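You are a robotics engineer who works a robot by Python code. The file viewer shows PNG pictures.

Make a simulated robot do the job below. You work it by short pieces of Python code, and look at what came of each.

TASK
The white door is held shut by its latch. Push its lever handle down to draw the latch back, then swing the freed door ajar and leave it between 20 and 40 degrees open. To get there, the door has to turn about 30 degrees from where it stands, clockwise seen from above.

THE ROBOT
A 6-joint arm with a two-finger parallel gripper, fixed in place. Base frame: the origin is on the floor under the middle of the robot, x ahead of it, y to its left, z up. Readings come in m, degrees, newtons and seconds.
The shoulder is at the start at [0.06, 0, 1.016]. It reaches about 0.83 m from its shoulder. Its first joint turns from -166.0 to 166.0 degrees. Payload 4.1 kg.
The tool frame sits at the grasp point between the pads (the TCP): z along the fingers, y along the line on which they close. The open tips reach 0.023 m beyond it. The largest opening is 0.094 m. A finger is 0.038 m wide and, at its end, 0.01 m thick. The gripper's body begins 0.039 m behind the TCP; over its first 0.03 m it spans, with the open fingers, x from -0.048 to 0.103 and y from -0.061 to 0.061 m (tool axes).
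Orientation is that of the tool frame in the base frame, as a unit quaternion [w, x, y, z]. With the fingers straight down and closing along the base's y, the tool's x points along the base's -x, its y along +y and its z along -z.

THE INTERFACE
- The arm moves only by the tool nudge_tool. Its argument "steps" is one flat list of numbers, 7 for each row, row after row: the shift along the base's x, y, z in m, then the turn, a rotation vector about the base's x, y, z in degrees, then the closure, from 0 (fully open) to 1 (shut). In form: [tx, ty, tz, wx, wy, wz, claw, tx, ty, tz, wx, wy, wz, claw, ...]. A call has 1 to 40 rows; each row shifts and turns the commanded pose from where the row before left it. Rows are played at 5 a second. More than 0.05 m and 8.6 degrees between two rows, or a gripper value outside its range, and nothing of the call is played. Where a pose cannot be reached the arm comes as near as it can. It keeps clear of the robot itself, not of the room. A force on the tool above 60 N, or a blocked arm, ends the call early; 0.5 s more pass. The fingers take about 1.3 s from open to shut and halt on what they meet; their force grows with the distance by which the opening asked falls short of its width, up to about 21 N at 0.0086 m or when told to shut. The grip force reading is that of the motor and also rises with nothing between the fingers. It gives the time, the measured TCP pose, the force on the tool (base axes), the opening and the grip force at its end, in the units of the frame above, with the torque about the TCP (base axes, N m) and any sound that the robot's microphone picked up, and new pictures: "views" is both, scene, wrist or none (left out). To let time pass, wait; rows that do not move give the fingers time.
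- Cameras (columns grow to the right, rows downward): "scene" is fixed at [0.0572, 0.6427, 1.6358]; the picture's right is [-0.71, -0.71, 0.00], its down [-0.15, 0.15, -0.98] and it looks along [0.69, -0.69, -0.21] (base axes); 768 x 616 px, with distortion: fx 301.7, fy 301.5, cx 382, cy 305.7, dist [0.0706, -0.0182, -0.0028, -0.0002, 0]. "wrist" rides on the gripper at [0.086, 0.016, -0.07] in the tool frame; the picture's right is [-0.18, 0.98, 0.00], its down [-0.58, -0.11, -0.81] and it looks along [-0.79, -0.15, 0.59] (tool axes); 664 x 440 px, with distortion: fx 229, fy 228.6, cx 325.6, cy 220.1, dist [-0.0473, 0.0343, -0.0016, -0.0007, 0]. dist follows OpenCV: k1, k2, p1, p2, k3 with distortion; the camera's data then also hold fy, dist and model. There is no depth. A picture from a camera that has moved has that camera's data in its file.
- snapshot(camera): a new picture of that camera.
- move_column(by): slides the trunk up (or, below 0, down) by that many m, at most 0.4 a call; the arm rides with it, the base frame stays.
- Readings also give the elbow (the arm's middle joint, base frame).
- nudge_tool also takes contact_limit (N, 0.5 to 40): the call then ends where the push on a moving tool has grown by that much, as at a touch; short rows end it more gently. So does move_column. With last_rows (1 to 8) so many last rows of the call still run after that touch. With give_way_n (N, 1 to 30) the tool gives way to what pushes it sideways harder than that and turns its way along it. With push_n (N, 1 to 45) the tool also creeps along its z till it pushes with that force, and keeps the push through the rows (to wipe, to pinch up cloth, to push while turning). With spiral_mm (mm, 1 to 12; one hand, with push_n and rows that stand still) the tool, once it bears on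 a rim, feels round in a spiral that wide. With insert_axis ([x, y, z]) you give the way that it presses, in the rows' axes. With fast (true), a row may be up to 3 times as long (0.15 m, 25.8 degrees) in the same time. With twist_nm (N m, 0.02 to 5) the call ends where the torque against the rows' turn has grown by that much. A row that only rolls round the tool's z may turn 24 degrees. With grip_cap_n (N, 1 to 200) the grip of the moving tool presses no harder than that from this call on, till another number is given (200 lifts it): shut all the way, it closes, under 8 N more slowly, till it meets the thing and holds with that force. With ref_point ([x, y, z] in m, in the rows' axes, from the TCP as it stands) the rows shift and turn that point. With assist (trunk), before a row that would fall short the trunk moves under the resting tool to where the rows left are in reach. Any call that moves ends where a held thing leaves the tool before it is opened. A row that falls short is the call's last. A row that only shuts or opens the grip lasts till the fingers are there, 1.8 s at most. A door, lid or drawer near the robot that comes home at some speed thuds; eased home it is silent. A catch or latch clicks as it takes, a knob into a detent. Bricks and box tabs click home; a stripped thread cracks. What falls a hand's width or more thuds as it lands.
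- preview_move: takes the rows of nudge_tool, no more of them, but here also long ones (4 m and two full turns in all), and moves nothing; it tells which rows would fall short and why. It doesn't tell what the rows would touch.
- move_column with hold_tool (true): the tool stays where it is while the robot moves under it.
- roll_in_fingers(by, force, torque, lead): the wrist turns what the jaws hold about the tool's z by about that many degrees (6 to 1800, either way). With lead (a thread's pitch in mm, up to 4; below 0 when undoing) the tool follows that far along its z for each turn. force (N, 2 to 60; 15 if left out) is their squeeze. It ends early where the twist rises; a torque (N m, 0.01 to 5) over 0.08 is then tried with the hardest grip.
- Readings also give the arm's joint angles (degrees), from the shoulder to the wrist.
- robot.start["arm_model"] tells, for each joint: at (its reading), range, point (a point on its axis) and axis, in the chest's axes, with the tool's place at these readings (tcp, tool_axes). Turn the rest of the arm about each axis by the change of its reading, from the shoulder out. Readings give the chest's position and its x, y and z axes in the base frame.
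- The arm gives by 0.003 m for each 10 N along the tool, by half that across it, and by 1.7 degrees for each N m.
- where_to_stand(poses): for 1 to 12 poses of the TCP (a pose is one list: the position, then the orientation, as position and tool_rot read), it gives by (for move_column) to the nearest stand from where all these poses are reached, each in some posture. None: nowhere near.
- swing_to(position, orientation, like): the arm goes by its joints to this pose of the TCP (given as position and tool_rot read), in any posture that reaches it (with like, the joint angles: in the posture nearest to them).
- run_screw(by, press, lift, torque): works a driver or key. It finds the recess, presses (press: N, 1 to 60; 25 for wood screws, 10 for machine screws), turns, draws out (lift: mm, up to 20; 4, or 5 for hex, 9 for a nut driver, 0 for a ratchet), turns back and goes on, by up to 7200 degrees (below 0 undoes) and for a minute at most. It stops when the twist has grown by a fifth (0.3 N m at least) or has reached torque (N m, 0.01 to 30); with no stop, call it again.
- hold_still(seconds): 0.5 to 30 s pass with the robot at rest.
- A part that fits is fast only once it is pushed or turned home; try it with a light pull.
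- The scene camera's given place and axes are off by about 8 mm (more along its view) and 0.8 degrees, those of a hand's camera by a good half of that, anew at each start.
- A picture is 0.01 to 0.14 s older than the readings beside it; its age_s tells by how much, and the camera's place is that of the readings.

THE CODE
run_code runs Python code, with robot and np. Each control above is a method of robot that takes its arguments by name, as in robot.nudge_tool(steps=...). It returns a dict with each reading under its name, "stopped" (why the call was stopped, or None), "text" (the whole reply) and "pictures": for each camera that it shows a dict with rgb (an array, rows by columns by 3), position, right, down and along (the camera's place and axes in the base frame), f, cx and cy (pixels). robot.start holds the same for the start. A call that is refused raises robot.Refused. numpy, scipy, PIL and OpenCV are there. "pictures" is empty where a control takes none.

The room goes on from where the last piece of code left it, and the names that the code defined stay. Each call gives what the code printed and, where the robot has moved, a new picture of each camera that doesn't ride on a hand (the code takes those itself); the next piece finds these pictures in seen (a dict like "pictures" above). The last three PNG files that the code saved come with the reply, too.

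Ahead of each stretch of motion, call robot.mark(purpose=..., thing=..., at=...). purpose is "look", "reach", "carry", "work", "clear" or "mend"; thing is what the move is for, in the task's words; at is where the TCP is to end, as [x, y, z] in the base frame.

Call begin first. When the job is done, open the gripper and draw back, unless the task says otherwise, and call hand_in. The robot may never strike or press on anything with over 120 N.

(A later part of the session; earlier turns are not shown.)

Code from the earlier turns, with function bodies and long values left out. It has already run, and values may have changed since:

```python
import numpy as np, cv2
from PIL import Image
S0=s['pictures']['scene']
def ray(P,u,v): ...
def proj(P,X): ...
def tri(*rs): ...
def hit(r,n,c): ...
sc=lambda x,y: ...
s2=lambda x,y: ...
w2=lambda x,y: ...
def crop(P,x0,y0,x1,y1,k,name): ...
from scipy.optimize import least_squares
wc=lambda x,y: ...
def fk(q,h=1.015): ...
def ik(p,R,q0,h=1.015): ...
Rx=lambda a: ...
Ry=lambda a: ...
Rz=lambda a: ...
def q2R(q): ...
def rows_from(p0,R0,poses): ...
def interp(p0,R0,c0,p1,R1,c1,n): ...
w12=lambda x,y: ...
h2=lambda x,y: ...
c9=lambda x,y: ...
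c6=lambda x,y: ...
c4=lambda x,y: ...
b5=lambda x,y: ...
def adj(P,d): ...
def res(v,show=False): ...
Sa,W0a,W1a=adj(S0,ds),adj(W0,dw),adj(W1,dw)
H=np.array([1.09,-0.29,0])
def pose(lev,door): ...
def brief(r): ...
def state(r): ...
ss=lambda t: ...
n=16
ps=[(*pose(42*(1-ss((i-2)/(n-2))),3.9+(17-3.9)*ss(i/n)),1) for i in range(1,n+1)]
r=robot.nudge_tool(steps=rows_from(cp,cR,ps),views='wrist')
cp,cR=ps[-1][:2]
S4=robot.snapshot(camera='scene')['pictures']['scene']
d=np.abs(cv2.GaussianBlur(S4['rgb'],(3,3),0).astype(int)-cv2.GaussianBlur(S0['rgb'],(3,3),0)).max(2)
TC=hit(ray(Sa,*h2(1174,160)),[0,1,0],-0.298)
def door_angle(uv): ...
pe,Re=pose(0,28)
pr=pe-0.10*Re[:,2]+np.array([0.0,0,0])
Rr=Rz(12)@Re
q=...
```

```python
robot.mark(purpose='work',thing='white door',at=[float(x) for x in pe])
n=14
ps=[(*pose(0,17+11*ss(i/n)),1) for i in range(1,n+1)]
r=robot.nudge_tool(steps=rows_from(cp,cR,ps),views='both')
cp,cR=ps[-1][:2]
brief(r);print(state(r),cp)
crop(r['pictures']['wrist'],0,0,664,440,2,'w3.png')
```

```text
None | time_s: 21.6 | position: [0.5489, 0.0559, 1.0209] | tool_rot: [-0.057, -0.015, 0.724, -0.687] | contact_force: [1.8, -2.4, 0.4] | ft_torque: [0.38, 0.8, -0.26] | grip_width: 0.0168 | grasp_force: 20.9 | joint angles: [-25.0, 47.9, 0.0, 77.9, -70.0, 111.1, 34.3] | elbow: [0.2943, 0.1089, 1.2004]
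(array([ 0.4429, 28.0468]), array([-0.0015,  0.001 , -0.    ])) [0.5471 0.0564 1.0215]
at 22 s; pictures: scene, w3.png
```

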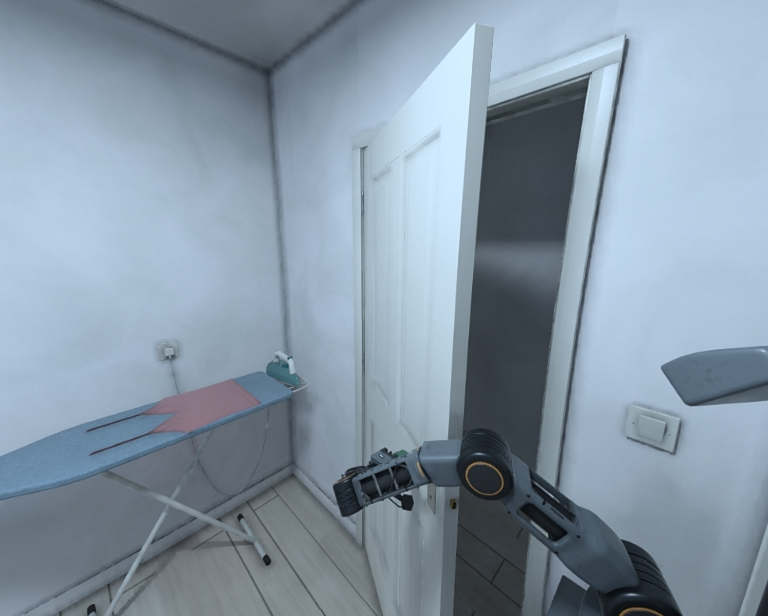

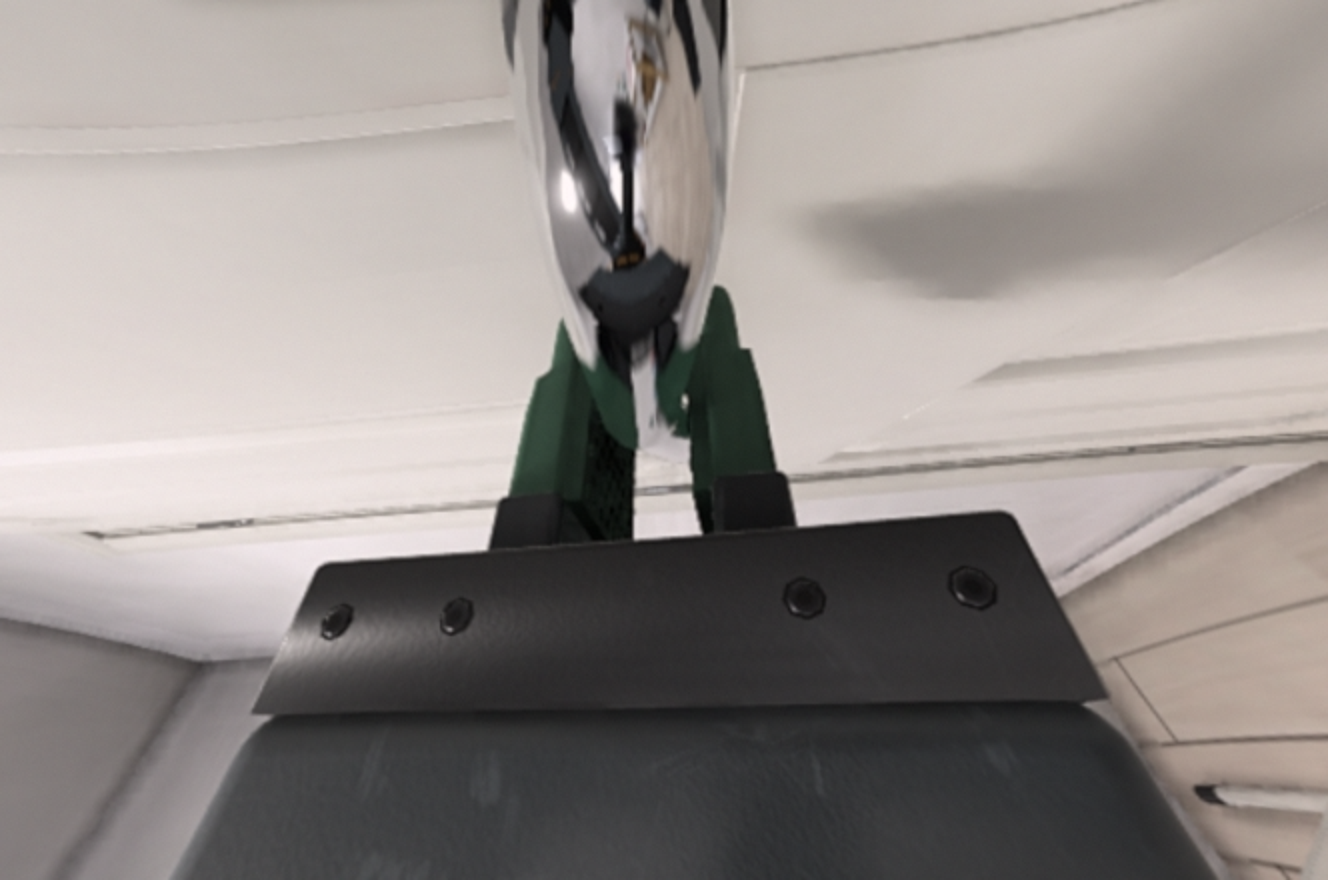

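```python
S5=r['pictures']['scene'];print(door_angle([476,23.5]))
pr=pe-0.14*Re[:,2];Rr=Rz(16)@Re
ps=[(pe,Re,0.5)]+interp(pe,Re,0.4,pr,Rr,0,10)
st=rows_from(cp,cR,ps);st[:6]=[0]*6
pv=robot.preview_move(steps=st)['text'];print(pv)
if 'every row' in pv:
    robot.mark(purpose='clear',thing='lever handle',at=[float(x) for x in pr])
    r=robot.nudge_tool(steps=st,views='both');brief(r)
    crop(r['pictures']['wrist'],0,0,664,440,2,'w3.png')
    S6=r['pictures']['scene']
    Image.fromarray(np.hstack([S5['rgb'][0:80,440:520],S6['rgb'][0:80,440:520]])).resize((1280,640),Image.BICUBIC).save('a.png')
```

```text
(array([27.7214]), array([ 0.2002, -0.8173]))
every row is in reach
None | time_s: 24.9 | position: [0.5548, 0.1947, 1.028] | tool_rot: [0.05, -0.111, 0.713, -0.691] | contact_force: [-0.4, -0.3, -0.6] | ft_torque: [0.02, 0.0, 0.0] | grip_width: 0.0931 | grasp_force: 0.0 | joint angles: [-38.9, 54.2, 0.0, 65.4, -74.5, 111.1, 28.2] | elbow: [0.2743, 0.1747, 1.1722]
at 25 s; pictures: scene, w3.png, a.png
```

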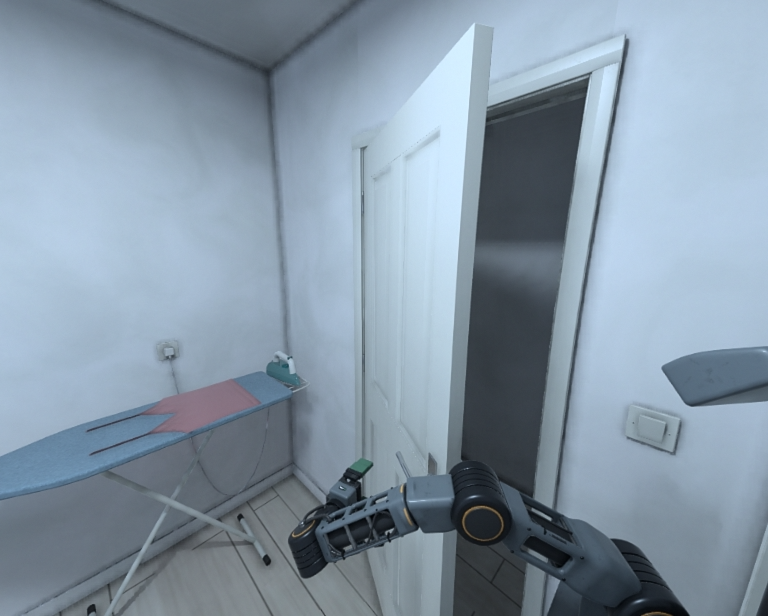

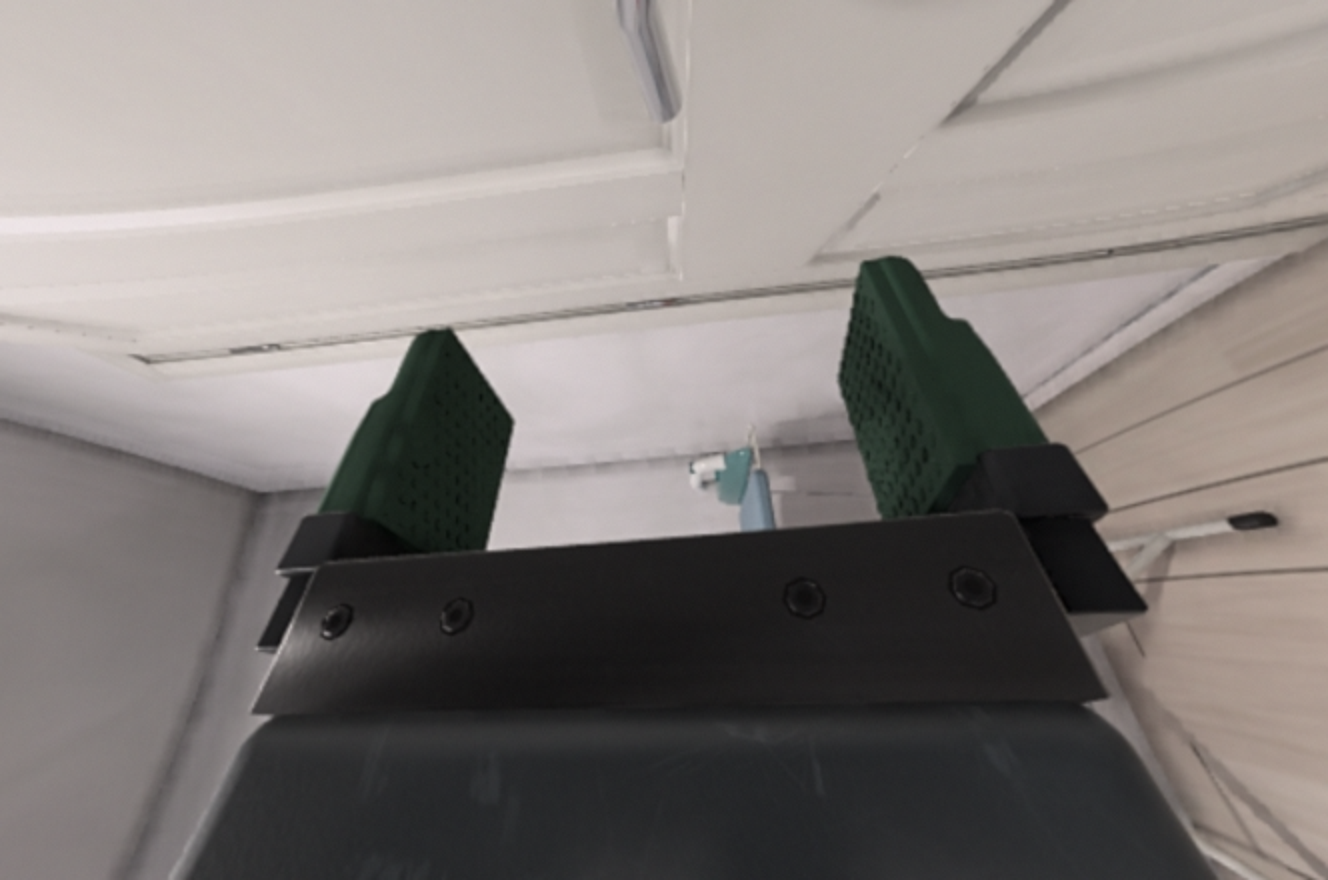

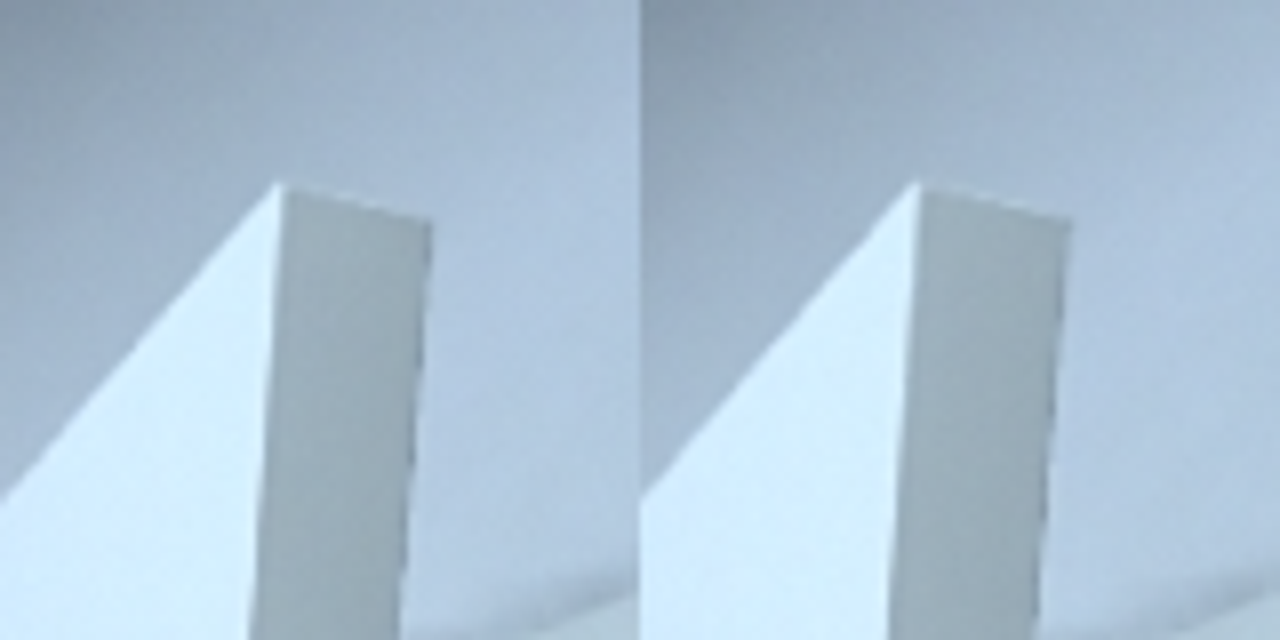

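Request:
hand_in()

```text
Handed in.
```

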